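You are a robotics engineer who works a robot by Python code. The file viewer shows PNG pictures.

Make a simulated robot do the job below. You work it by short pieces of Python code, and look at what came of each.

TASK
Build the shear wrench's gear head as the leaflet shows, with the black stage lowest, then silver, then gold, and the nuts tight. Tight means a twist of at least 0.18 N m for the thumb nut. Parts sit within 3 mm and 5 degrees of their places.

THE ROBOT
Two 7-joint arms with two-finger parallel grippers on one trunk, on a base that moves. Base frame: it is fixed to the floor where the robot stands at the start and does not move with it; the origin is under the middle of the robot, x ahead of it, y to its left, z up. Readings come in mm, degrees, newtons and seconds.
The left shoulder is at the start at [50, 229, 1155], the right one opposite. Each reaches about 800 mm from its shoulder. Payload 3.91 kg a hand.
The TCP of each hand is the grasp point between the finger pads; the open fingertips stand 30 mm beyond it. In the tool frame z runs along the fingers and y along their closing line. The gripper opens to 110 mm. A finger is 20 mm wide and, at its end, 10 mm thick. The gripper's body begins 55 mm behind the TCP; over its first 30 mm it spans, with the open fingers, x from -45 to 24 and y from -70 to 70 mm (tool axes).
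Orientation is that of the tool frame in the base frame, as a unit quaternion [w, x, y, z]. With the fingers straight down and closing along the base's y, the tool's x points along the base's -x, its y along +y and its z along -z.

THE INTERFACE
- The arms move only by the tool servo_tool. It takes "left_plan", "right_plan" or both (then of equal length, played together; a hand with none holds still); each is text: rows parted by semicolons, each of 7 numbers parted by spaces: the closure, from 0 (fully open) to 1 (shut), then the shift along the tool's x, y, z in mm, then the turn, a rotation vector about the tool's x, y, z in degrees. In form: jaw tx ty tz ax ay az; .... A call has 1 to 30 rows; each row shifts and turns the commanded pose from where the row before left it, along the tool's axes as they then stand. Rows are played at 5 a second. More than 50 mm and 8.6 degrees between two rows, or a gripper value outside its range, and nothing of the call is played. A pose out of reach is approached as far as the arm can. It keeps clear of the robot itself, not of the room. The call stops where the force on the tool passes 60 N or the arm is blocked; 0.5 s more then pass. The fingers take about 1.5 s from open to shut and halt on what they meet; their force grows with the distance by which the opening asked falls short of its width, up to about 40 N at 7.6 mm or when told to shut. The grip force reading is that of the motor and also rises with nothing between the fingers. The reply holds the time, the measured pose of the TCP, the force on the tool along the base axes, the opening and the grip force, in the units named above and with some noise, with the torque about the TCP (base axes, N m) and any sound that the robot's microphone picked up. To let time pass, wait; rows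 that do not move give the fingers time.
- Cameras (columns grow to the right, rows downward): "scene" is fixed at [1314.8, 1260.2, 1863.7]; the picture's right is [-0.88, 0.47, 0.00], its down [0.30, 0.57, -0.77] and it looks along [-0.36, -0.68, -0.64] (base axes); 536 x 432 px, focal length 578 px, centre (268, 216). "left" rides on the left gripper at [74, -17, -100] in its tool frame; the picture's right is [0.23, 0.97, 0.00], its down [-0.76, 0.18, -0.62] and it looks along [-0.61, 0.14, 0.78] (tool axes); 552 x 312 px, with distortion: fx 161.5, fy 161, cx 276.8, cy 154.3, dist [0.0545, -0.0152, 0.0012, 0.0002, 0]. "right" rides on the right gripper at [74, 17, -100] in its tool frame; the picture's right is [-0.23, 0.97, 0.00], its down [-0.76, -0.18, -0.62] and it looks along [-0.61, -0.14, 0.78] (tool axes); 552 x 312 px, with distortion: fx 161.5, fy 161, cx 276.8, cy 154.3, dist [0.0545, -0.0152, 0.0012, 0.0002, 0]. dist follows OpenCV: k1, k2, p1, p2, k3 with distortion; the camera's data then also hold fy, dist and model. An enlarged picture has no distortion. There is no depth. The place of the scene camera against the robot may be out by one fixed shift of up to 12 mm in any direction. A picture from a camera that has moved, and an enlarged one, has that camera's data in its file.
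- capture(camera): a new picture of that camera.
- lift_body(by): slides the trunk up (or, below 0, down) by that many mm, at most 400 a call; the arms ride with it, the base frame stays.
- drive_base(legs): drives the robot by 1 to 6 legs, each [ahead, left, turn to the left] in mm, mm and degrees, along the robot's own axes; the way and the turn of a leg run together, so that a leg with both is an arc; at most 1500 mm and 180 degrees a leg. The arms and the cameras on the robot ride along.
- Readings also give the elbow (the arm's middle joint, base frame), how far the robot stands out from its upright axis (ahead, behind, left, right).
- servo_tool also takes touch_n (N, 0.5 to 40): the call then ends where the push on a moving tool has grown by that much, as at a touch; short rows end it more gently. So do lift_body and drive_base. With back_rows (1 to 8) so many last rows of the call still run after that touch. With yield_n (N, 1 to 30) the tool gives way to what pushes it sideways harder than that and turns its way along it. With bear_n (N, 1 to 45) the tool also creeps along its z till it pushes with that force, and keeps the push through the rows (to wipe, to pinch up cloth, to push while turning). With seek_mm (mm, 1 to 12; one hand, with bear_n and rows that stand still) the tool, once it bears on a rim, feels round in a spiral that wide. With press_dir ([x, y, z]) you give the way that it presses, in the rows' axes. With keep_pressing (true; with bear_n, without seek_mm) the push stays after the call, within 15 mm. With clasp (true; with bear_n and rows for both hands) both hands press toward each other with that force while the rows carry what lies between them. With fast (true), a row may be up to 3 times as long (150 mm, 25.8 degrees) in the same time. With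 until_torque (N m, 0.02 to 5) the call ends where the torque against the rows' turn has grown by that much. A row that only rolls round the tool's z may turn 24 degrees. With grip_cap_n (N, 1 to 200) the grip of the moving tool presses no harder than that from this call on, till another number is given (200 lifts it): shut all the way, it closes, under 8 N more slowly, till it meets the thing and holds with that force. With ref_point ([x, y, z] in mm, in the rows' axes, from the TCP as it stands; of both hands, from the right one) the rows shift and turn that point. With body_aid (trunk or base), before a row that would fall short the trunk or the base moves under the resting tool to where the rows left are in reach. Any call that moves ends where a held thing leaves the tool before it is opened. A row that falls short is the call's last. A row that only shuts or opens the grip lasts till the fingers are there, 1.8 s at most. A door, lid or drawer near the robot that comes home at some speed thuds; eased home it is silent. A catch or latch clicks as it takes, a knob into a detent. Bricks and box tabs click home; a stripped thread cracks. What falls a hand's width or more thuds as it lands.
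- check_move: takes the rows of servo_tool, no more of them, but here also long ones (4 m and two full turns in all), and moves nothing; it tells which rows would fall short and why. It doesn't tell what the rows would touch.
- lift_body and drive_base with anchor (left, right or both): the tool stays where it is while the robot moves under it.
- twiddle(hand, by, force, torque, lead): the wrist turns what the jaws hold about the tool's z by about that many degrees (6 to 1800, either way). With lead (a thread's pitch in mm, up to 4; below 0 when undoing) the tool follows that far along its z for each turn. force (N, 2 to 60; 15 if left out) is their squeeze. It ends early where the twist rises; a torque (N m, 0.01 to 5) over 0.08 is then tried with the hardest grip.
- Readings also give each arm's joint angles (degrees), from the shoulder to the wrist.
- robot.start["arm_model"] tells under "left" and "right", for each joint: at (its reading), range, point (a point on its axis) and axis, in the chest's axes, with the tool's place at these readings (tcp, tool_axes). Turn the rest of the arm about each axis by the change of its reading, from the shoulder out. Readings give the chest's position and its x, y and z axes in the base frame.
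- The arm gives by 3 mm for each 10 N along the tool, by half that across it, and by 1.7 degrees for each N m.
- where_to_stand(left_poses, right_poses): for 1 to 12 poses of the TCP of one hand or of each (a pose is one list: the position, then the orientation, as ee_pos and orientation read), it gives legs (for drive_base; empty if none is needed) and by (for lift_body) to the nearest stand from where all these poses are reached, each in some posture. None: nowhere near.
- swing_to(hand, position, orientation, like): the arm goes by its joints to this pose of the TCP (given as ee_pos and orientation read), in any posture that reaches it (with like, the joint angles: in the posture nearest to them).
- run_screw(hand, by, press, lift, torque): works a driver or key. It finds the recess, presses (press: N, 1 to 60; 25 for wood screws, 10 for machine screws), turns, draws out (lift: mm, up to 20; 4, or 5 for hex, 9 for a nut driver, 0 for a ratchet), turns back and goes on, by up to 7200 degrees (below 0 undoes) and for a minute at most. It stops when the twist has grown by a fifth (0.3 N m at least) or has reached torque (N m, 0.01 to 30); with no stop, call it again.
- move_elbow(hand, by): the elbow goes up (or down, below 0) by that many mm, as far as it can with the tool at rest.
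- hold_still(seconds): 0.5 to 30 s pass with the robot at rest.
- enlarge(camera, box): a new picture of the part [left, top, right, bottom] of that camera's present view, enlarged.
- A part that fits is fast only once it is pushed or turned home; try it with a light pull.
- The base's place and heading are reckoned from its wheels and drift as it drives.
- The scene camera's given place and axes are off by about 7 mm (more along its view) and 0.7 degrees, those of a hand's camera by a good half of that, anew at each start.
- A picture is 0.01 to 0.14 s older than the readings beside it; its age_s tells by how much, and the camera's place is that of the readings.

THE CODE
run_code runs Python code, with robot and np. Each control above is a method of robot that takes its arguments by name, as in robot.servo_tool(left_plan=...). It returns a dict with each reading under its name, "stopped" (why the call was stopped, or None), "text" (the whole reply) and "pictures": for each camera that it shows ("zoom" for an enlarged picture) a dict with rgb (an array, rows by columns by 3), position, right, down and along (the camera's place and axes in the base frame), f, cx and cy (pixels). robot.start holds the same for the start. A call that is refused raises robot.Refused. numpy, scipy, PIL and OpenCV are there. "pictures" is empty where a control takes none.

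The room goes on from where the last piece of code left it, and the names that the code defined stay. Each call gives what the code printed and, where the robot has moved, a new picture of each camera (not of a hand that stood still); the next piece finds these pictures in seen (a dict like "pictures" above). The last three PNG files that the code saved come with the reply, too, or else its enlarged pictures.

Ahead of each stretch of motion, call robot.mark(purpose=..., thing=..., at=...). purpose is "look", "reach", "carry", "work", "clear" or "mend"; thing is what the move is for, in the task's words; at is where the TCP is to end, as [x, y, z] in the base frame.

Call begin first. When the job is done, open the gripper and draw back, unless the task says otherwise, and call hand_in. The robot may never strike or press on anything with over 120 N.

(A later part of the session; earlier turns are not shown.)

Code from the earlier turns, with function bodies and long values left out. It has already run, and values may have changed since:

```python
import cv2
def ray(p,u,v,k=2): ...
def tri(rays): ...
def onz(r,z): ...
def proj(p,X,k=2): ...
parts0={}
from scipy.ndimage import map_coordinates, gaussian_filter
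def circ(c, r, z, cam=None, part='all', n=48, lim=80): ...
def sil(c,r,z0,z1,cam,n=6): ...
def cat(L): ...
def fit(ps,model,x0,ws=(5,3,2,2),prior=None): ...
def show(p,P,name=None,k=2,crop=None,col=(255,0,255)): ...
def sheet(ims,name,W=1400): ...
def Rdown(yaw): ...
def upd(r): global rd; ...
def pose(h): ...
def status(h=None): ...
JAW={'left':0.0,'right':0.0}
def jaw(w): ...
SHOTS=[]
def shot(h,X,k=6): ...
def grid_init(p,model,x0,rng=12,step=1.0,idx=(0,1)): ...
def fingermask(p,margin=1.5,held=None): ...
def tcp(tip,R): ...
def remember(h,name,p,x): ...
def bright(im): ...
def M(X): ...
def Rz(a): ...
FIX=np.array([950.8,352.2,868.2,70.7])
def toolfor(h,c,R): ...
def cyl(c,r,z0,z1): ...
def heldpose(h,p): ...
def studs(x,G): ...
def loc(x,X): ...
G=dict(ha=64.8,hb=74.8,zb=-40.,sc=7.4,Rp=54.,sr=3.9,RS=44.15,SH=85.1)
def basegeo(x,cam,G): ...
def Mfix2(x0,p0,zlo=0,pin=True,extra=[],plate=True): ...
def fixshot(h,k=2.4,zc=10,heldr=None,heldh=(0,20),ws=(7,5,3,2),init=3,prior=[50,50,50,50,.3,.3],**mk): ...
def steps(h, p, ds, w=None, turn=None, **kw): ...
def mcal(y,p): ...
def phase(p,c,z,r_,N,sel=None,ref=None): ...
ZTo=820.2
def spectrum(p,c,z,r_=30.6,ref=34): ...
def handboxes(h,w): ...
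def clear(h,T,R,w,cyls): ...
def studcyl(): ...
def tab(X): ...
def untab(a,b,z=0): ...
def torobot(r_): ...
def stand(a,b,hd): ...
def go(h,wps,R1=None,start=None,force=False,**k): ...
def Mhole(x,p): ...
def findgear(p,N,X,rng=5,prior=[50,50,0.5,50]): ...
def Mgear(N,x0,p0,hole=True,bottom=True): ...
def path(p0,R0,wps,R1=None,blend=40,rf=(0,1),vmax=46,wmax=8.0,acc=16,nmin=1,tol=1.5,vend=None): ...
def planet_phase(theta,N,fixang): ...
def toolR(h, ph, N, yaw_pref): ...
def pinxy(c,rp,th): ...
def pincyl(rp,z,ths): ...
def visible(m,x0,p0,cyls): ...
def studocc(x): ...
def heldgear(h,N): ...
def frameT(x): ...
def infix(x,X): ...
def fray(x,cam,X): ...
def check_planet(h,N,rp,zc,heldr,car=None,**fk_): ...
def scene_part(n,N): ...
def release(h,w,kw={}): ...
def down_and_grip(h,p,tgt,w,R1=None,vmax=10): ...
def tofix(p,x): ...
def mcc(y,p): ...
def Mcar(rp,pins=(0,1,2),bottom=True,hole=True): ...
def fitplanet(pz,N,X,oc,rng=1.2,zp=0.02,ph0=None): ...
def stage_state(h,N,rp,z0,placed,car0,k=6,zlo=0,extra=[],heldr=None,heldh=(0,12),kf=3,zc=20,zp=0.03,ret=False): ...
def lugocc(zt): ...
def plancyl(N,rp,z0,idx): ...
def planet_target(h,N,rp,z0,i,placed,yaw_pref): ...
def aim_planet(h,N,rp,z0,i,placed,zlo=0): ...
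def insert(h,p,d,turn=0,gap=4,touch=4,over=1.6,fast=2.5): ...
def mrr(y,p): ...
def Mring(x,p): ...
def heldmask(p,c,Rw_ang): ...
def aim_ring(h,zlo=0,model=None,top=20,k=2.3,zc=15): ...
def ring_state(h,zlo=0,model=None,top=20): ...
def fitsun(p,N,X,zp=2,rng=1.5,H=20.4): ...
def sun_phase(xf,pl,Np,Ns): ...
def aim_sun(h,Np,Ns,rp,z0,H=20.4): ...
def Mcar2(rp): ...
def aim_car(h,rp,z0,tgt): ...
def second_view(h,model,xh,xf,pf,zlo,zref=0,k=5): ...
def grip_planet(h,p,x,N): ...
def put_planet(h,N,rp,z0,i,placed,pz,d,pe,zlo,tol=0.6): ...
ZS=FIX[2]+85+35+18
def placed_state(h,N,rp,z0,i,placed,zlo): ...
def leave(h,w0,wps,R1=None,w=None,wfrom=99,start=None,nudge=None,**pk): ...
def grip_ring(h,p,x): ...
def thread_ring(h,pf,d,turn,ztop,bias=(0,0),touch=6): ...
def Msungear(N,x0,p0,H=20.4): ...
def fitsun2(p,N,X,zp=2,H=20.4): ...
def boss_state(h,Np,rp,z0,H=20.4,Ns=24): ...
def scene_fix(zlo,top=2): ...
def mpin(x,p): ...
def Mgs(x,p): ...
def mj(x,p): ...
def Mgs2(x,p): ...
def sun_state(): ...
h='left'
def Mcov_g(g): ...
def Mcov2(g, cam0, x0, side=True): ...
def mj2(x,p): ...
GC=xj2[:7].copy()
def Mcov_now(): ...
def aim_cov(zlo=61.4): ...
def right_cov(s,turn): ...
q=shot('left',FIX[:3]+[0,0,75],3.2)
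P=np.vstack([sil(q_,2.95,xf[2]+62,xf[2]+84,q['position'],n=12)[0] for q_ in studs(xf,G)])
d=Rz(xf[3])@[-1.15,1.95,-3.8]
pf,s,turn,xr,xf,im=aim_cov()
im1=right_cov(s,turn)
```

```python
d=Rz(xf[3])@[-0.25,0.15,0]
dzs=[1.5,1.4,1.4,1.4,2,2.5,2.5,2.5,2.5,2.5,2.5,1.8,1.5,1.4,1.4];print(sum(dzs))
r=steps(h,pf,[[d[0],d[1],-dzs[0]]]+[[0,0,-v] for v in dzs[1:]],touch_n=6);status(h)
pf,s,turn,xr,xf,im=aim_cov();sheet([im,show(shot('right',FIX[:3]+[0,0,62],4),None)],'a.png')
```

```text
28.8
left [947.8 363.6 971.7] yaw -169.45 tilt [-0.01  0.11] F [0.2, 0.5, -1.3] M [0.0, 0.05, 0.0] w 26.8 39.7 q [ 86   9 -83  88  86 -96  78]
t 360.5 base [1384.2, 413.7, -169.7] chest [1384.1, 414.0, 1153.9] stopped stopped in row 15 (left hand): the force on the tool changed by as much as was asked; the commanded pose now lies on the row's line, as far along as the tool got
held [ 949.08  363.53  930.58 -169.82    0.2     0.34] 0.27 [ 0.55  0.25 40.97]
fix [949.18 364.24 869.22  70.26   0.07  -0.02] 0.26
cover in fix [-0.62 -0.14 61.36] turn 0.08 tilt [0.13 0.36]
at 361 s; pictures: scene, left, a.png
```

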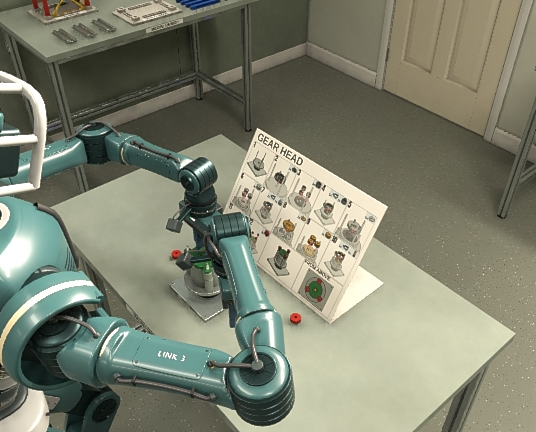

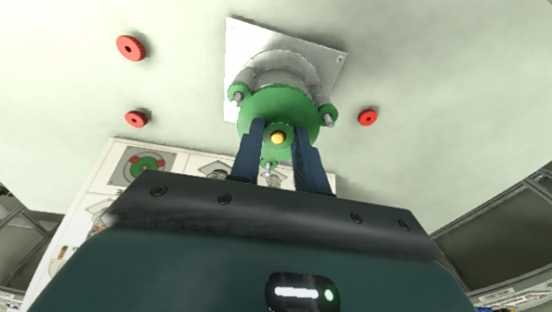

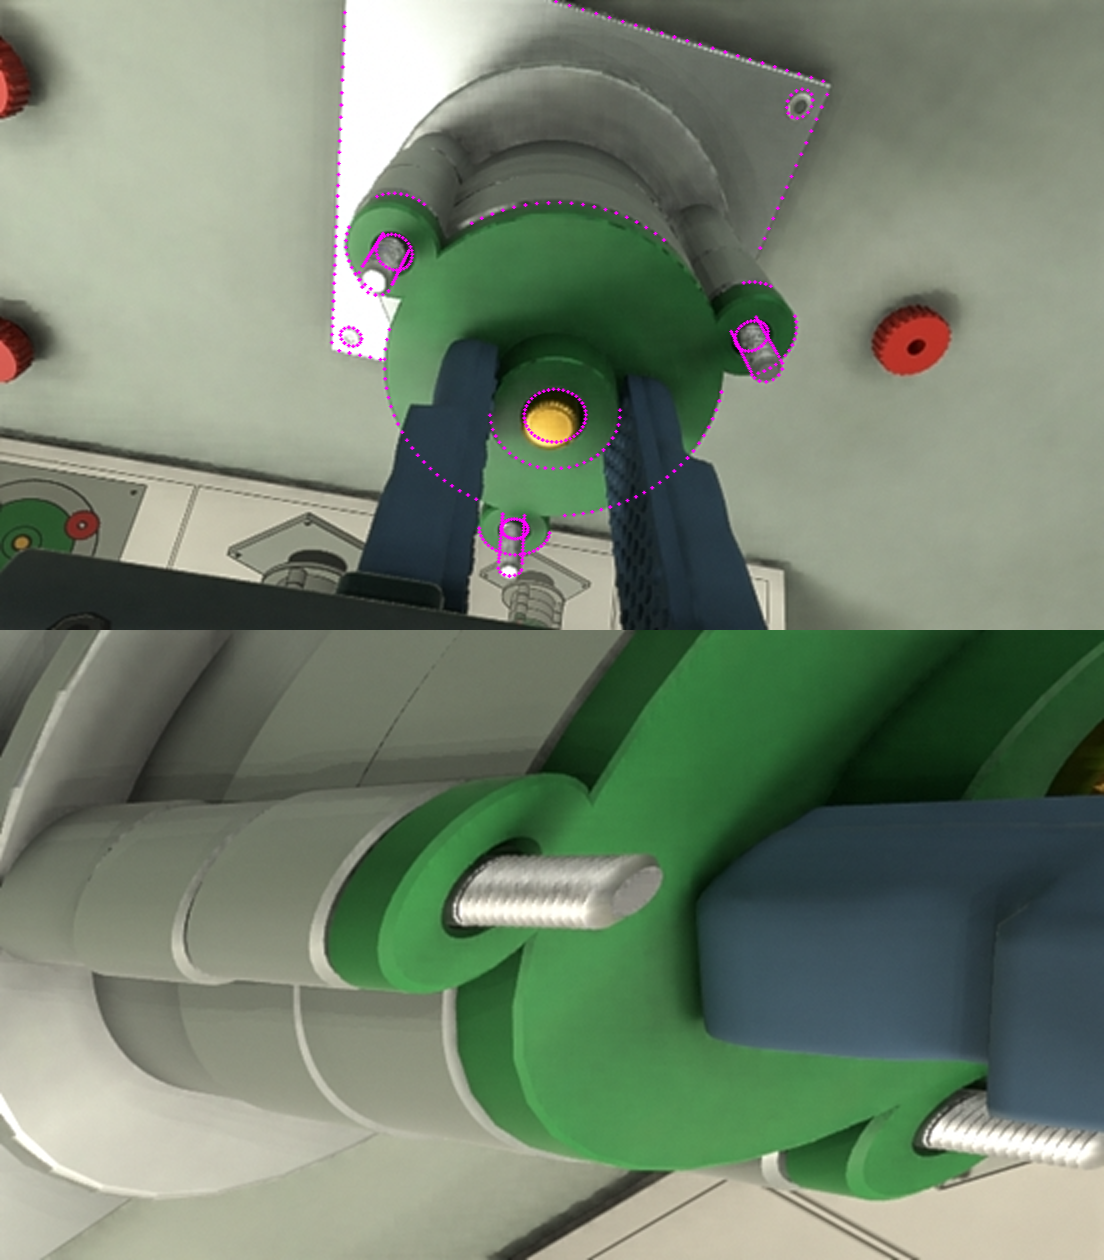

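```python
NX={n:M([*parts0[n][:2],ZTo]) for n in('n1','n2','n3')};print(NX)
qs={('left','n1'):shot('left',NX['n1']+[0,0,9],12),('left','n2'):shot('left',NX['n2']+[0,0,9],9),('right','n2'):shot('right',NX['n2']+[0,0,9],12),('right','n3'):shot('right',NX['n3']+[0,0,9],14)}
sheet([cv2.resize(bright(q['rgb']),(690,394),interpolation=cv2.INTER_CUBIC) for q in qs.values()],'a.png')
lf=shot('left',untab(175,-150,ZTo+40),5);sheet([show(lf,None)],'b.png')
```

```text
{'n1': array([970.87, 220.44, 820.2 ]), 'n2': array([923.89, 549.85, 820.2 ]), 'n3': array([820.45, 552.53, 820.2 ])}
at 361 s; pictures: a.png, b.png
```

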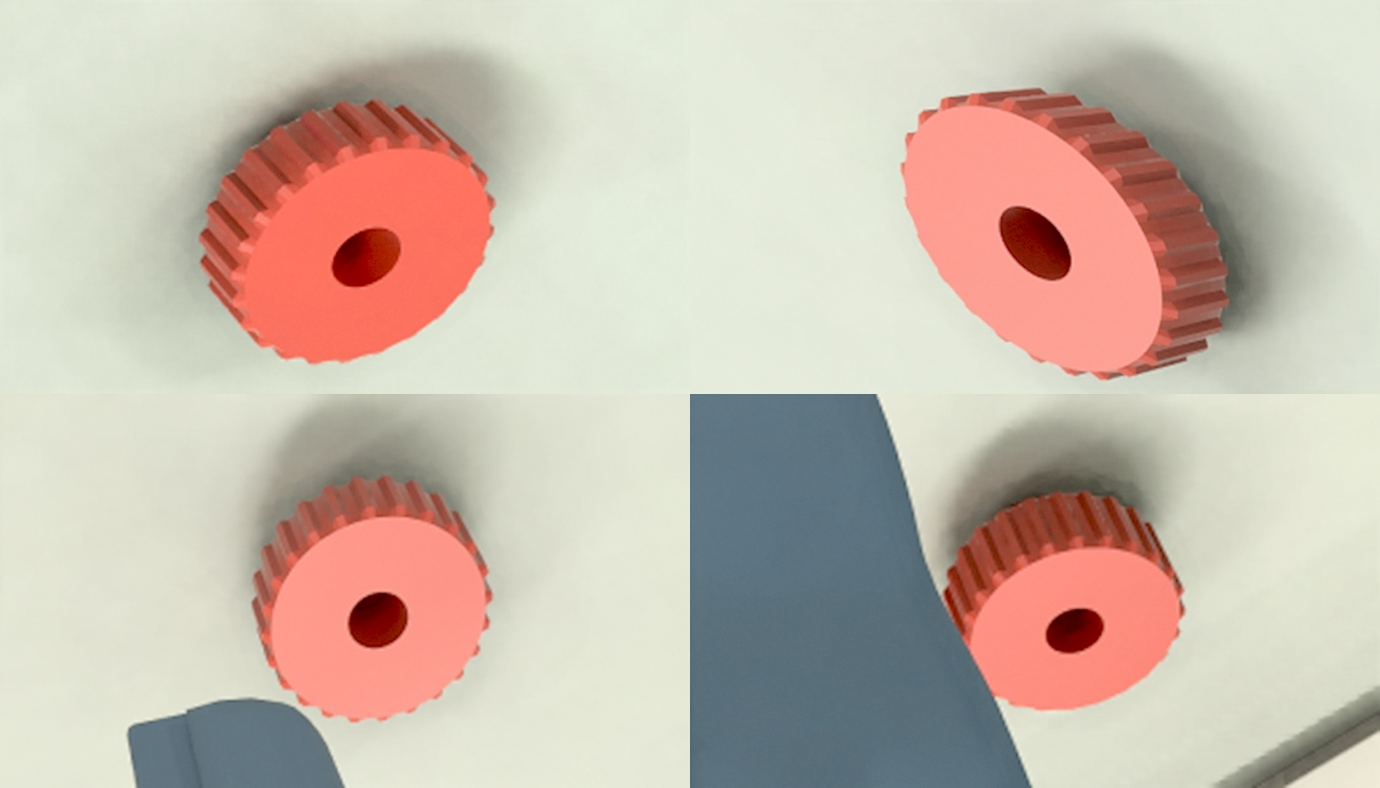

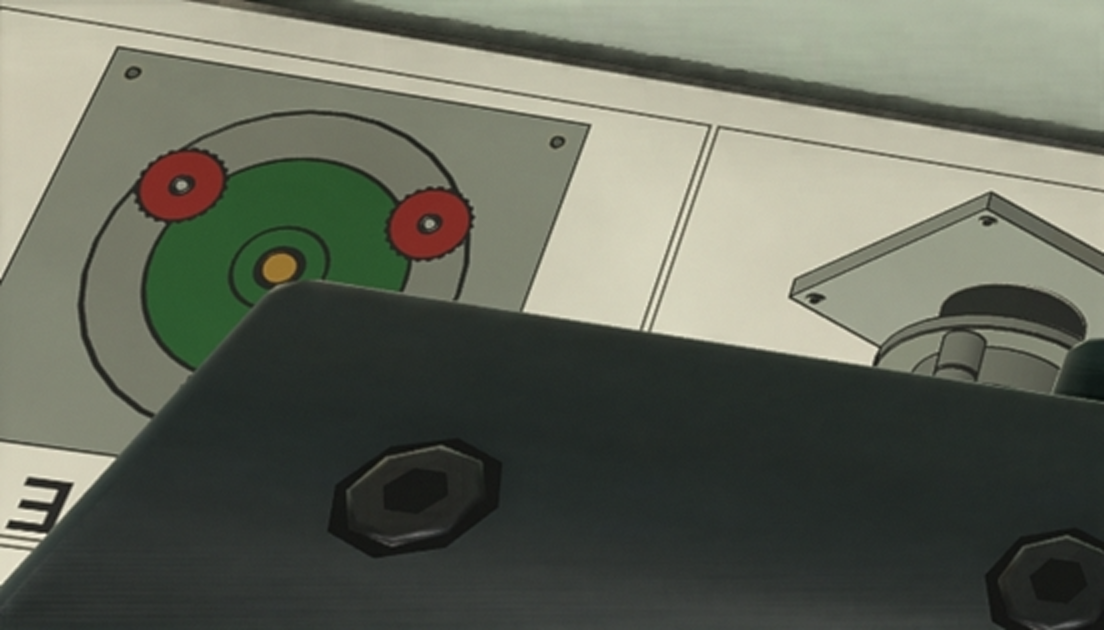

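```python
def px(q,u,v): return ray(q,u/1.25,v/1.25,1)
X2,res=tri([px(qs['left','n2'],1035-690,243),px(qs['right','n2'],378,620-394)]);print(X2,res)
def Mn_g(x,p): return cat([circ(x,x[3],x[2],n=40),circ(x,x[4],x[2],p['position'],'near',n=50,lim=75)])
v2=[qs['left','n2'],qs['right','n2']]
for q in v2:
    o,dv=px(q,*( (1035-690,243) if q['h']=='left' else (378,620-394)));X=onz((o,dv),X2[2])
    x,e=fit(q,Mn_g,np.r_[X,3.3,12],ws=(8,5,3,2),prior=[50,50,.001,50,50]);print(x,e,np.linalg.norm(o-x[:3]));q['x']=x
# side pictures taken earlier, with the collar in view
cand=[s_ for s_ in SHOTS if s_['h']=='left' and 333<s_['clock']<335 and abs(s_['f']-974)<30];print(len(cand))
qq=[shot('left',NX['n2']+[0,0,6],14)]
q=cand[-1] if cand else qq[0]
ims=[show(q_,Mn_g(q_['x'],q_)[0],k=1) for q_ in v2]
x=v2[0]['x'];q=v2[0];P=np.vstack([circ(x,12.9,x[2]-dz,q['position'],'near',n=60)[0] for dz in(1,11,13)]);ims.append(show(dict(q,rgb=bright(q['rgb'])),P))
sheet(ims,'a.png')
```

```text
[922.57 546.45 836.  ] [0.1, 0.1]
[922.38 546.47 836.     3.34  12.01] 0.030818505659101644 294.0134566846046
[922.66 546.44 836.     3.32  12.07] 0.013432471118554671 292.59117179215656
2
at 361 s; pictures: a.png
```

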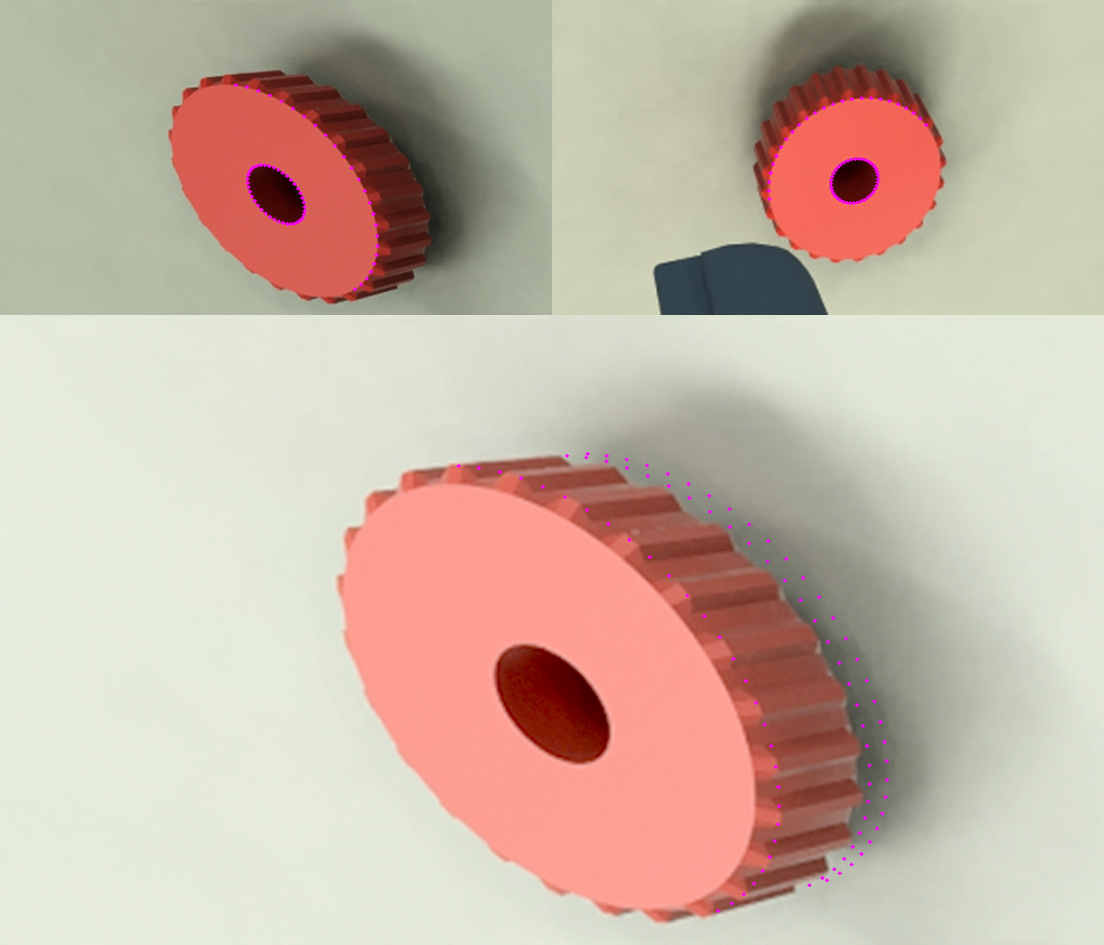

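```python
def Mnut(x,p): return cat([circ(x,3.32,x[2]+16,n=40),circ(x,12.03,x[2]+16,p['position'],'near',n=70,lim=80)])
def findnut(p,X,rng=5,zp=.05):
    mh_=lambda x,p:circ(x,3.32,x[2]+16,n=40)
    x=grid_init(p,Mnut,X,rng,.33);return fit(p,Mnut,x,ws=(4,3,2,1.5),prior=[50,50,zp])
def grip_nut(h,p,x):
    r=down_and_grip(h,p,tcp(x[:3]+[0,0,8.5],p['R']),19);status(h)
    p=fingermask(shot(h,x[:3]+[0,0,14],6),0.3);x1,e=findnut(p,x[:3],2,zp=2);print('in hand',p['R'].T@(x1[:3]-p['T']),'%.2f'%e)
    remember(h,'nut',p,x1);return p,show(p,Mnut(x1,p)[0],k=1)
x,e=findnut(qs['left','n1'],NX['n1']-[0,0,.2],6);print(x,e)
# thread pitch from the right camera
ex=[(FIX[0],FIX[1],39,FIX[2],FIX[2]+300)]+lugocc(69.4)
pr,xfr,e,m=fixshot('right',3,zc=25,pin=False,init=3,zlo=69.4,plate=False,extra=ex);c,Rf=frameT(xfr);q=shot('right',c+Rf@[44,0,77],12)
v=q['position']-(c+Rf@[44,0,0]);v[2]=0;v/=np.linalg.norm(v);zz=np.arange(71,83,.02);uv=proj(q,c+Rf@[44,0,0]+2.9*v+zz[:,None]*[0,0,1],1)
pr_=map_coordinates(q['rgb'].mean(2),[uv[:,1]-.5,uv[:,0]-.5],order=1);pr_-=gaussian_filter(pr_,50);ps_=np.arange(.5,2.5,.01);print('pitch',ps_[np.argmax([abs((pr_*np.exp(2j*np.pi*zz/p_)).sum()) for p_ in ps_])])
Rg=Rdown(192);tg=tcp(x[:3]+[0,0,8.5],Rg);T=pf['T']
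robot.mark(purpose='reach',thing='thumb nut',at=[float(v) for v in tg])
r=leave(h,38,[np.r_[T[:2],ZS+4],np.r_[tg[:2],ZS+4],tg+[0,0,25]],Rg,w=42,start=(T,pf['R']),blend=[16,45],rf=(.25,.85));status(h)
p=fingermask(shot(h,x[:3]+[0,0,12],6),0.5);x,e=findnut(p,x[:3],5,zp=1);print(x,e,p['R'].T@(x[:3]-p['T']))
ims=[show(p,Mnut(x,p)[0],k=1)]
if e<.4 and abs(x[2]-ZTo)<2.5: p,im=grip_nut(h,p,x);ims.append(im)
sheet(ims,'a.png')
```

```text
[968.73 219.86 820.  ] 0.21585755726852357
pitch 1.0000000000000004
left [968.2 219.8 881.8] yaw -168.29 tilt [0.1  0.13] F [-0.1, -0.4, -0.3] M [0.01, -0.04, 0.0] w 42.0 0.1 q [ 75  34 -86 101  78 -88  68]
t 364.0 base [1384.2, 413.7, -169.7] chest [1384.1, 414.0, 1154.3] stopped None
[968.36 219.71 819.4 ] 0.2216964836193679 [ 0.32 -0.13 63.46]
left [970.  219.2 857.7] yaw -168.07 tilt [-0.1  -0.13] F [0.2, -0.6, -0.5] M [0.02, 0.01, -0.02] w 23.2 24.0 q [ 73  33 -88 100  75 -86  69]
t 366.4 base [1384.2, 413.7, -169.7] chest [1384.1, 414.0, 1154.2] stopped None
in hand [-1.4   0.03 38.81] 0.16
at 366 s; pictures: scene, left, a.png
```

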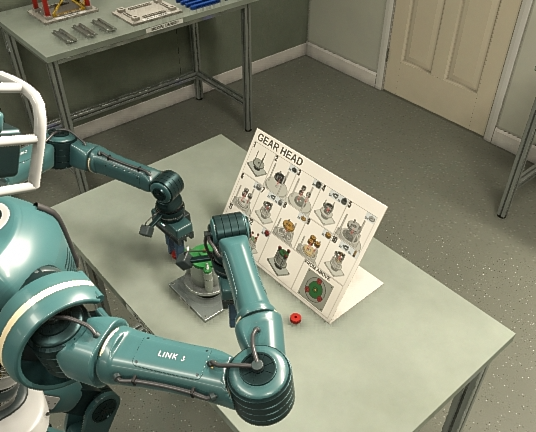

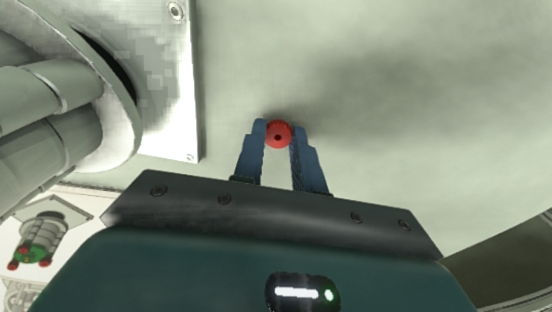

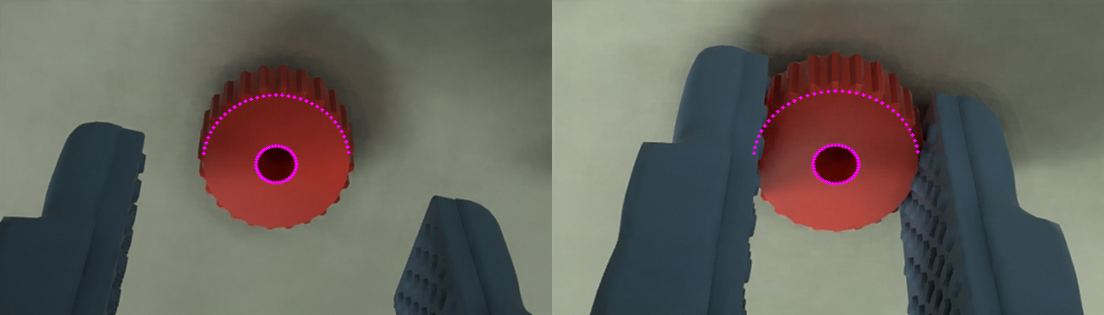

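```python
def studxyz(x,i,z): c,Rf=frameT(x);a=np.radians(120*i);return c+Rf@[44*np.cos(a),44*np.sin(a),z]
def topfix(h,heldr=None,k=2.0,nuts=()):
    ex=[(FIX[0],FIX[1],39,FIX[2],FIX[2]+70),(FIX[0],FIX[1],15,FIX[2],FIX[2]+87)]+lugocc(69.6)+[(*studxyz(FIX,i,0)[:2],14,FIX[2]+69,FIX[2]+102) for i in nuts]
    return fixshot(h,k,zc=35,pin=False,init=3,zlo=70,plate=False,extra=ex,heldr=heldr,heldh=(0,16),prior=[50,50,50,50,.12,.12])
def aim_nut(h,i,nuts=()):
    p=fingermask(shot(h,pose(h)[0]-[0,0,23],6),0.3);c,a,_=heldpose(h,p);xn,e=findnut(p,c,1.5,zp=.4);print('in hand',p['R'].T@(xn-p['T']),'%.2f'%e)
    pf,xf,e,mf=topfix(h,heldr=13,nuts=nuts)
    mc=visible(Mcov2(GC,pf['position'],np.r_[xf[:2],xf[2]+61.4,xf[3]]),np.r_[xf[:2],xf[2]+61.4,xf[3]],pf,studocc(xf)+[(*studxyz(FIX,j,0)[:2],14,FIX[2]+69,FIX[2]+87) for j in nuts])
    xc,ec=fit(pf,mc,np.r_[xf[:2],xf[2]+61.4,xf[3]],ws=(3,2,1.5),prior=[50,50,.3,50])
    a=np.radians(120*i);s=infix(xf,xn)-[44*np.cos(a),44*np.sin(a),0];print('fix',xf,'%.2f'%e,'cover',infix(xf,xc[:3]),'%.2f'%(xc[3]-xf[3]),'%.2f'%ec);print('nut - stud',s)
    return pf,xf,s,xn,show(pf,np.vstack([mf(xf,pf)[0],mc(xc,pf)[0],Mnut(xn,pf)[0]]))
Rp=Rdown(192);fin=toolfor(h,studxyz(FIX,2,85),Rp);hov=fin+[0,0,6.5];print(fin)
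robot.mark(purpose='carry',thing='thumb nut',at=[float(v) for v in fin])
T=p['T']
r=go(h,[np.r_[T[:2],hov[2]+16],hov+[0,0,16],hov],Rp,start=(T,p['R']),blend=[40,14],rf=(.1,.8));status(h)
pf,xf,s,xn,im=aim_nut(h,2);qr=shot('right',studxyz(FIX,2,85),7);sheet([im,show(qr,None)],'a.png')
```

```text
[979.6  330.87 993.11]
left [977.9 330.3 997.9] yaw -168.07 tilt [-0.1  -0.13] F [-0.4, -0.3, 0.0] M [0.0, -0.01, 0.01] w 23.2 24.0 q [ 88  16 -81  99  89 -99  83]
t 369.1 base [1384.2, 413.7, -169.7] chest [1384.5, 414.8, 1151.1] stopped None
in hand [-1.46  0.05 38.89] 0.02
fix [950.41 362.6  868.93  70.03   1.22   1.52] 0.21 cover [ 0.93  3.22 61.25] 0.05 0.24
nut - stud [ 1.68  5.39 91.71]
at 369 s; pictures: scene, left, a.png
```

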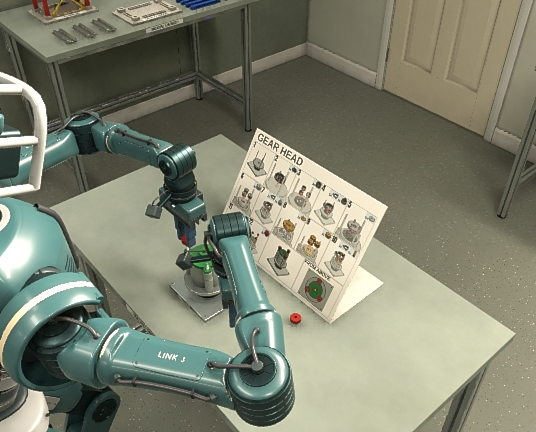

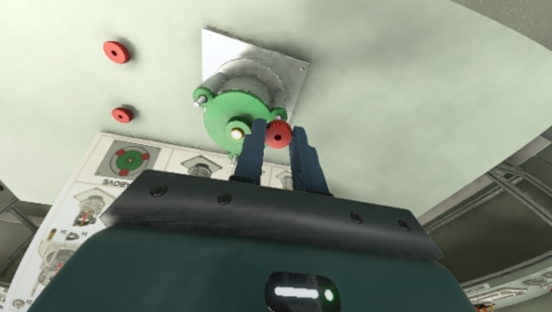

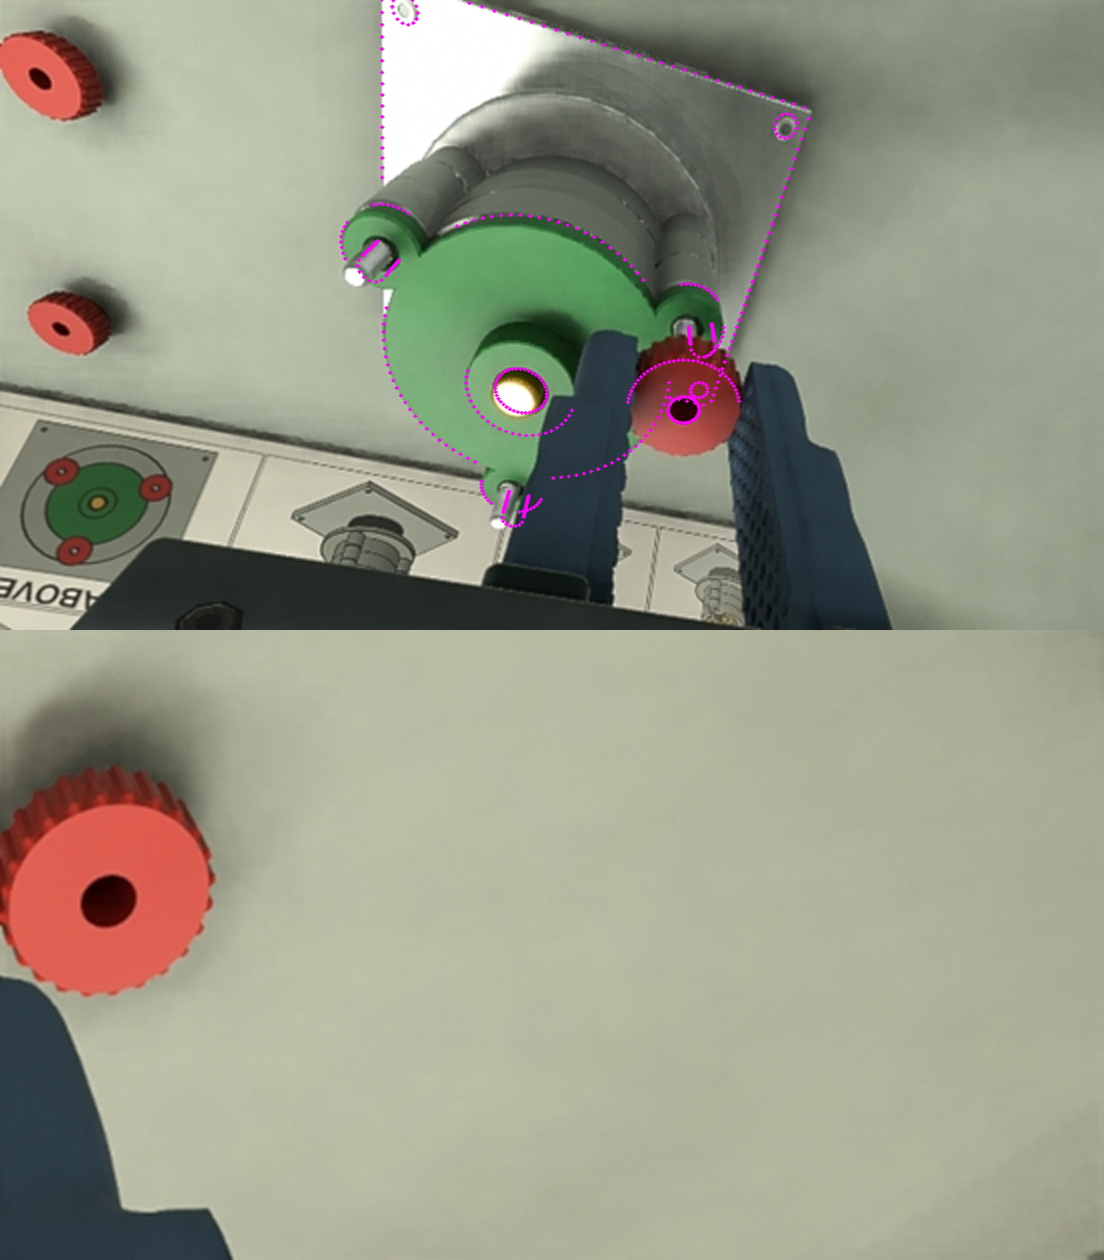

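```python
def Mstuds(x,p):
    cam=p['position'];L=[]
    for q in studs(x,G): L+=[sil(q,2.95,x[2]+71,x[2]+83,cam,n=12),circ(q,2.95,x[2]+83.8,cam,'far',n=20,lim=80)]
    return cat(L)
def top_state(h,nuts=(),held=None,k=3.0):
    pf=shot(h,FIX[:3]+[0,0,70],k);hp=None
    if held is not None: hp=np.vstack([cyl(held,13.8,held[2]+5.5,held[2]+16.5),cyl(held,9,held[2]-.5,held[2]+6)])
    fingermask(pf,1.2,hp)
    no=[(*studxyz(FIX,j,0)[:2],14.5,FIX[2]+69,FIX[2]+87) for j in nuts];x0=np.r_[FIX[:2],FIX[2]+61.4,FIX[3]]
    mc=Mcov2(GC,pf['position'],x0);x0=grid_init(pf,mc,x0,3,.33)
    mc=visible(mc,x0,pf,[(q[0],q[1],3.7,x0[2]+8,x0[2]+25) for q in studs(x0,G)]+no+[(x0[0],x0[1],6.5,x0[2]+20,x0[2]+25)])
    xc,ec=fit(pf,mc,x0,ws=(4,3,2,1.5));x0=xc-[0,0,61.4,0]
    ms_=visible(Mstuds,x0,pf,no+[(x0[0],x0[1],14.3,x0[2]+60,x0[2]+82)]);xs,es=fit(pf,ms_,x0,ws=(3,2,1.5),prior=[2,2,.001,1])
    print('cover',xc,'%.2f'%ec,'studs',xs,'%.2f'%es)
    return pf,xs,np.vstack([mc(xc,pf)[0],ms_(xs,pf)[0]])
def aim_nut(h,i,nuts=()):
    p=fingermask(shot(h,pose(h)[0]-[0,0,23],6),0.3);c,a,_=heldpose(h,p);xn,e=findnut(p,c,1.5,zp=.4);print('in hand',p['R'].T@(xn-p['T']),'%.2f'%e)
    pf,xs,P=top_state(h,nuts,xn);d=studxyz(xs,i,85)-xn;print('nut to stud top',d)
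    return pf,xs,d,xn,show(dict(pf,rgb=bright(pf['rgb'])),np.vstack([P,Mnut(xn,pf)[0]]))
pf,xs,d,xn,im=aim_nut(h,2);sheet([im],'a.png')
```

```text
in hand [-1.45  0.04 38.87] 0.01
cover [949.43 363.26 930.16  70.08] 0.30 studs [949.69 363.67 868.76  69.81] 0.19
nut to stud top [ 1.21 -0.53 -5.57]
at 369 s; pictures: a.png
```

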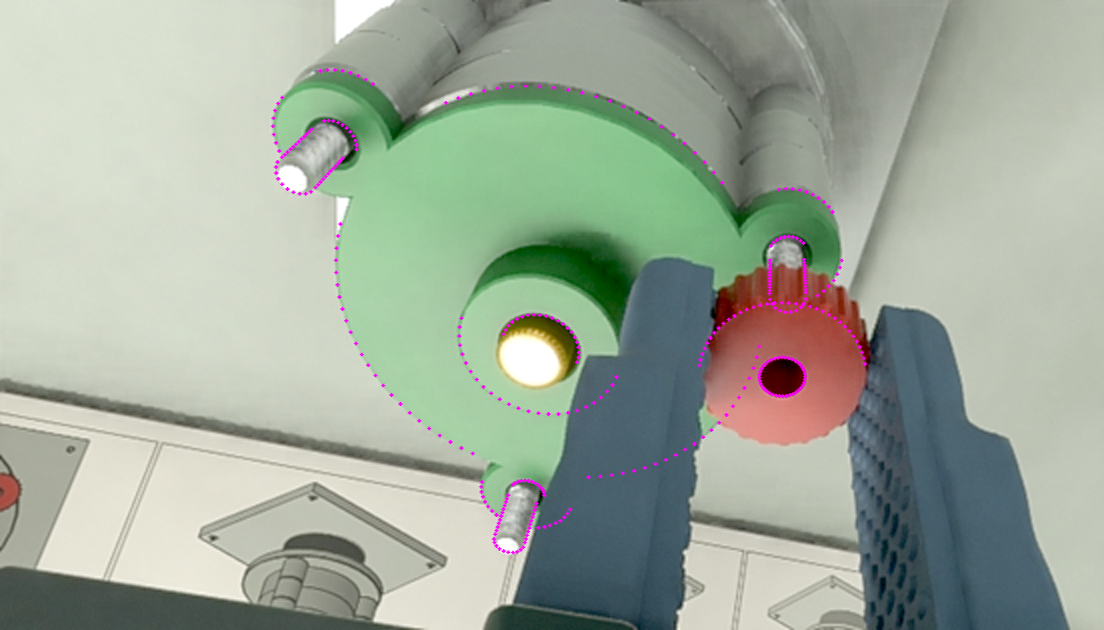

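```python
dz=d[2]+2.0
r=steps(h,pf,[[d[0]*.5,d[1]*.5,dz*.4],[d[0]*.5,d[1]*.5,dz*.4],[0,0,dz*.2]])
pf,xs,d,xn,im=aim_nut(h,2)
assert np.hypot(*d[:2])<1.3
r=steps(h,pf,[[d[0],d[1],-0.8]]+[[0,0,-1.2]]*10,touch_n=4);status(h)
pf,xs,d,xn,im=aim_nut(h,2);sheet([im],'a.png')
```

```text
in hand [-1.44  0.04 38.86] 0.01
cover [949.98 363.16 930.15  70.06] 0.25 studs [950.13 363.54 868.75  69.86] 0.26
nut to stud top [ 0.26 -0.47 -3.58]
left [979.2 330.8 983.8] yaw -167.94 tilt [-0.24  0.09] F [-0.4, -1.0, -0.5] M [0.04, 0.04, -0.02] w 23.2 23.9 q [ 86  17 -82 100  87 -98  84]
t 373.0 base [1384.2, 413.6, -169.7] chest [1384.4, 414.8, 1151.1] stopped stopped in row 11 (left hand): the force on the tool changed by as much as was asked; the commanded pose now lies on the row's line, as far along as the tool got
in hand [-1.38  0.08 38.81] 0.04
cover [949.96 363.5  930.78  70.07] 0.26 studs [950.19 363.93 869.38  69.88] 0.20
nut to stud top [-0.14 -0.08  9.46]
at 373 s; pictures: scene, left, a.png
```

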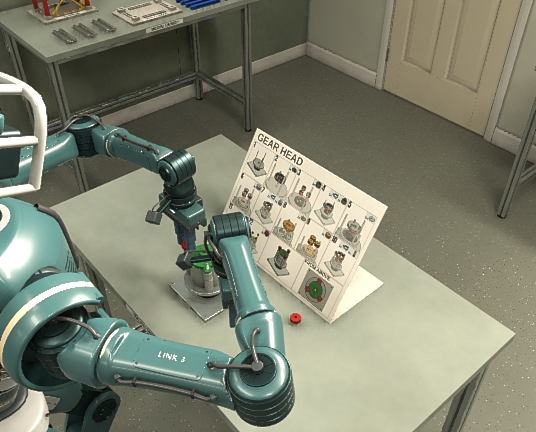

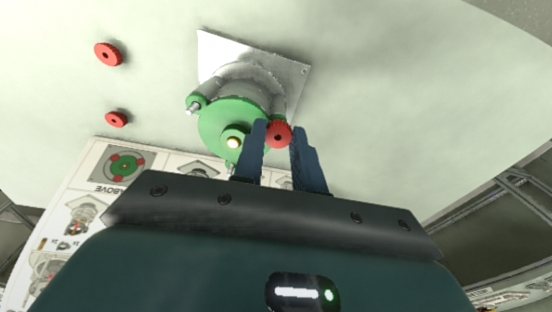

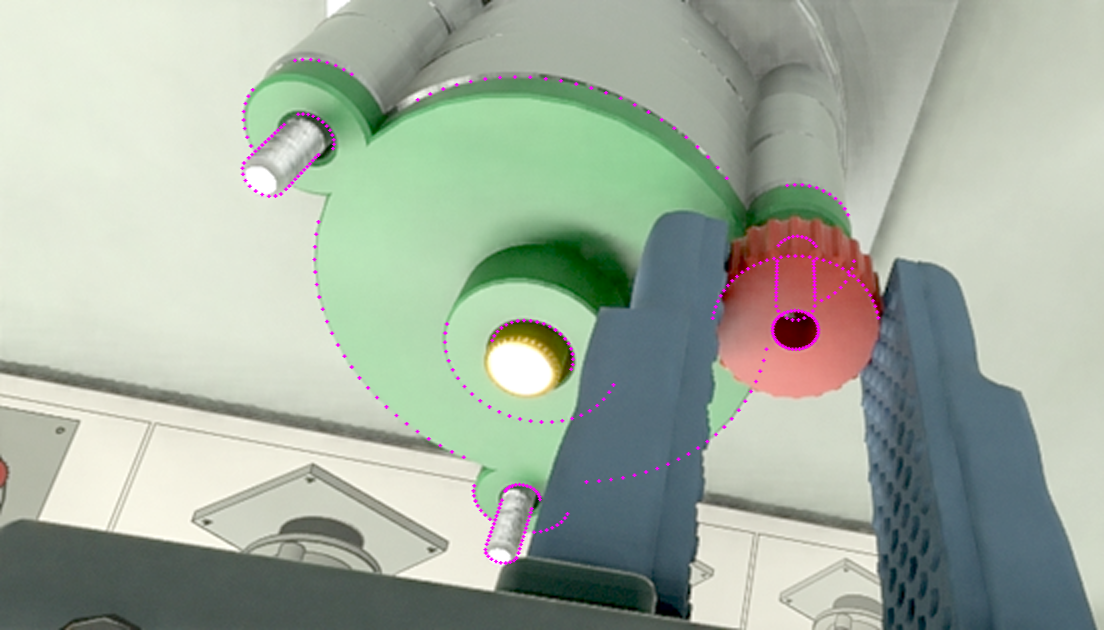

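```python
def first_stroke(h,pf,xn,ang=120):
    c=pf['R'].T@(xn-pf['T']);n=int(np.ceil(ang/8.3));j=JAW[h]
    rr=['%.4f 0 0 %.3f 0 0 %.3f'%(j,(0.5 if k==0 else 0)+ang/360/n,ang/n) for k in range(n)]
    r=upd(robot.servo_tool(**{h+'_plan':'; '.join(rr)},ref_point=[float(c[0]),float(c[1]),0],until_torque=0.15));status(h)
    return r
def back_stroke(h,c,ang=120):
    JAW[h]=j=jaw(32);n=int(np.ceil((ang-8)/23.5))
    rr=['%.4f 0 0 0 0 0 0'%j,'%.4f %.2f %.2f 0 0 0 -8'%(j,c[0],c[1])]+['%.4f 0 0 0 0 0 %.2f'%(j,-(ang-8)/n)]*n
    r=upd(robot.servo_tool(**{h+'_plan':'; '.join(rr)}));status(h);return r
robot.mark(purpose='work',thing='thumb nut',at=[float(v) for v in pf['T']-[0,0,6]])
r=first_stroke(h,pf,xn)
p=fingermask(shot(h,pose(h)[0]-[0,0,23],6),0.3);xn2,e=findnut(p,heldpose(h,p)[0],2,zp=.4);c=p['R'].T@(xn2-p['T']);print('in hand',c,e)
if not r['stopped']:
    r=back_stroke(h,c)
    p=fingermask(shot(h,pose(h)[0]-[0,0,23],6),0.3);xn,e=findnut(p,p['T']+p['R']@[0,0,c[2]],2.5,zp=2);print('nut in tool',p['R'].T@(xn-p['T']),e)
    pf,xs,P=top_state(h,(),xn);print('nut to stud top',studxyz(xs,2,85)-xn);sheet([show(dict(pf,rgb=bright(pf['rgb'])),np.vstack([P,Mnut(xn,pf)[0]]))],'a.png')
```

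```text
left [977.4 329.2 983. ] yaw 71.93 tilt [0.05 0.32] F [-0.2, 1.9, 0.1] M [0.12, -0.01, 0.01] w 23.2 23.5 q [ 87  18 -83  99  88 -96 -37]
t 376.4 base [1384.2, 413.7, -169.7] chest [1384.5, 415.1, 1150.6] stopped None
in hand [-1.32  0.04 38.76] 0.24096220402142032
left [977.9 329.4 982.7] yaw -167.83 tilt [-0.11 -0.01] F [0.1, -0.1, 0.2] M [0.05, 0.01, 0.01] w 32.3 0.2 q [ 85  17 -81  99  87 -98  83]
t 378.7 base [1384.2, 413.7, -169.7] chest [1385.1, 414.6, 1152.5] stopped None
nut in tool [-0.65 -1.14 39.83] 0.2259763956029483
cover [949.05 363.28 930.57  70.24] 0.24 studs [949.37 363.63 869.17  70.21] 0.30
nut to stud top [ 0.51 -0.33 11.1 ]
at 379 s; pictures: scene, left, a.png
```

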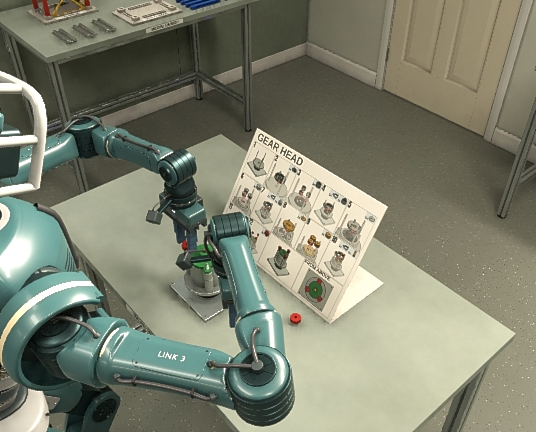

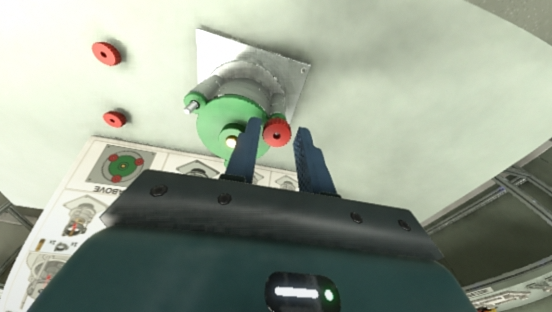

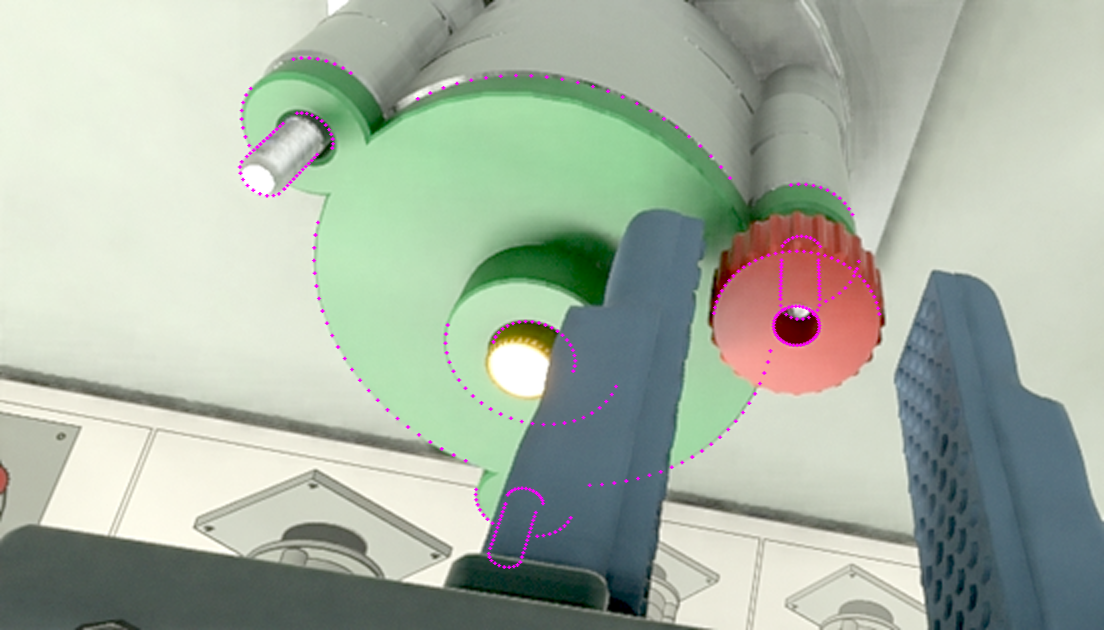

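```python
r=upd(robot.servo_tool(left_plan='%.4f -0.3 -1.15 0.2 0 0 0'%JAW[h]))
p=fingermask(shot(h,pose(h)[0]-[0,0,23],6),0.3);xn,e=findnut(p,p['T']+p['R']@[0,0,39.2],2.5,zp=2);c=p['R'].T@(xn-p['T']);print('nut in tool',c,e)
assert np.hypot(*c[:2])<1.1
r=upd(robot.twiddle(hand=h,by=1800,force=15,torque=0.27,lead=1.0));status(h)
print(r['text'][-700:]);print([k for k in r.keys()])
```

```text
nut in tool [-0.6   0.22 39.  ] 0.012412495371001767
left [978.2 331.3 981.9] yaw -35.02 tilt [ 0.85 -0.75] F [-0.3, -0.1, 0.5] M [0.0, -0.03, 0.01] w 110.1 0.0 q [  79   15  -74   98   81 -105 -145]
t 448.8 base [1384.2, 413.7, -169.7] chest [1384.6, 416.7, 1154.0] stopped None
05.2, -144.8]
left_elbow: [1092.2, 65.9, 1099.1]
right_ee_pos: [989.1, 578.7, 1003.7]
right_orientation: [0.0, 0.984, -0.175, 0.003]
right_contact_force: [-0.1, -0.3, 0.4]
right_mean force: [-0.15, 0.01, -0.05]
right_moment: [-0.01, -0.02, -0.01]
right_gripper_width: 41.8
right_finger_force: 0.2
right_joint angles: [98.2, 62.3, -91.4, 126.3, -83.1, 92.4, -85.2]
right_elbow: [1087.0, 860.5, 1176.2]
trunk travel left (down, up): [-373.0, 130.0]
robot x, y, heading: [1384.2, 413.7, -169.7]
stands out: [506.0, 295.0, 349.0, 554.0]
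chest position: [1384.6, 416.7, 1154.0]
chest axes: [[-0.9833, -0.1821, 0.0], [0.1821, -0.9833, 0.0], [0.0, 0.0, 1.0]]
stops so far: 1
fingers rolled: 591.0
strokes: 5
['stopped', 'text', 'clock', 'left_ee_pos', 'left_orientation', 'left_contact_force', 'left_mean force', 'left_moment', 'left_gripper_width', 'left_finger_force', 'left_joint angles', 'left_elbow', 'right_ee_pos', 'right_orientation', 'right_contact_force', 'right_mean force', 'right_moment', 'right_gripper_width', 'right_finger_force', 'right_joint angles', 'right_elbow', 'trunk travel left (down, up)', 'robot x, y, heading', 'stands out', 'chest position', 'chest axes', 'stops so far', 'fingers rolled', 'strokes', 'pictures']
at 449 s; pictures: scene, left, 723_zoom.png
```

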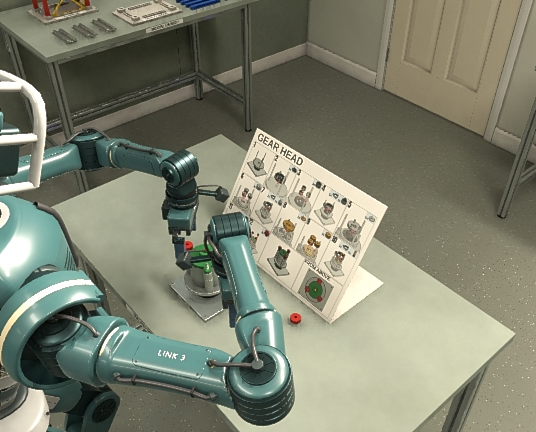

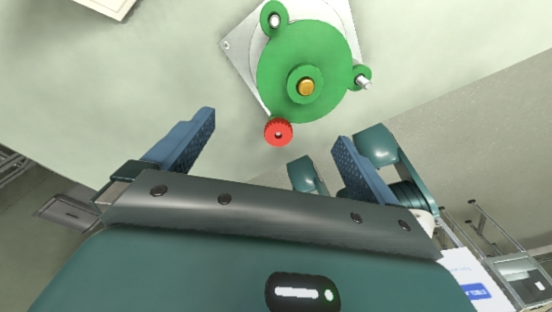

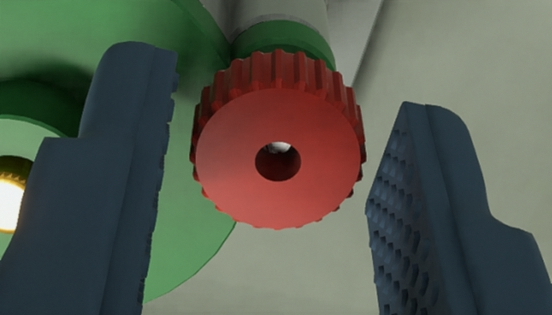

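```python
JAW[h]=0.0
print(r['text'][:700]);print(r['stopped'],r['stops so far'])
p=fingermask(shot(h,pose(h)[0]-[0,0,23],6),0.3);xn,e=findnut(p,p['T']+p['R']@[0,0,39.2],2.5,zp=2);c=p['R'].T@(xn-p['T']);print('nut in tool',c,e)
pf,xs,P=top_state(h,(),xn,k=2.2);print('nut to stud top',studxyz(xs,2,85)-xn);sheet([show(dict(pf,rgb=bright(pf['rgb'])),np.vstack([P,Mnut(xn,pf)[0]])),show(p,None)],'a.png')
```

```text
clock: 448.8
left_ee_pos: [978.2, 331.3, 981.9]
left_orientation: [0.009, 0.301, 0.954, -0.004]
left_contact_force: [-0.3, -0.1, 0.5]
left_mean force: [0.04, -0.11, -0.01]
left_moment: [0.0, -0.03, 0.01]
left_gripper_width: 110.1
left_finger_force: 0.0
left_joint angles: [78.6, 14.9, -74.0, 98.2, 81.3, -105.2, -144.8]
left_elbow: [1092.2, 65.9, 1099.1]
right_ee_pos: [989.1, 578.7, 1003.7]
right_orientation: [0.0, 0.984, -0.175, 0.003]
right_contact_force: [-0.1, -0.3, 0.4]
right_mean force: [-0.15, 0.01, -0.05]
right_moment: [-0.01, -0.02, -0.01]
right_gripper_width: 41.8
right_finger_force: 0.2
right_joint angles: [98.2, 62.3, -91.4, 126.3, -83.1, 92.4, -85.2]
right_elbow: [1087.0, 860.5, 1
None 1
nut in tool [ 0.21  0.14 39.93] 0.23486534596472833
cover [949.89 363.3  930.58  70.02] 0.26 studs [949.75 363.63 869.18  69.61] 0.09
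nut to stud top [-1.14 -0.61 12.28]
at 449 s; pictures: a.png
```

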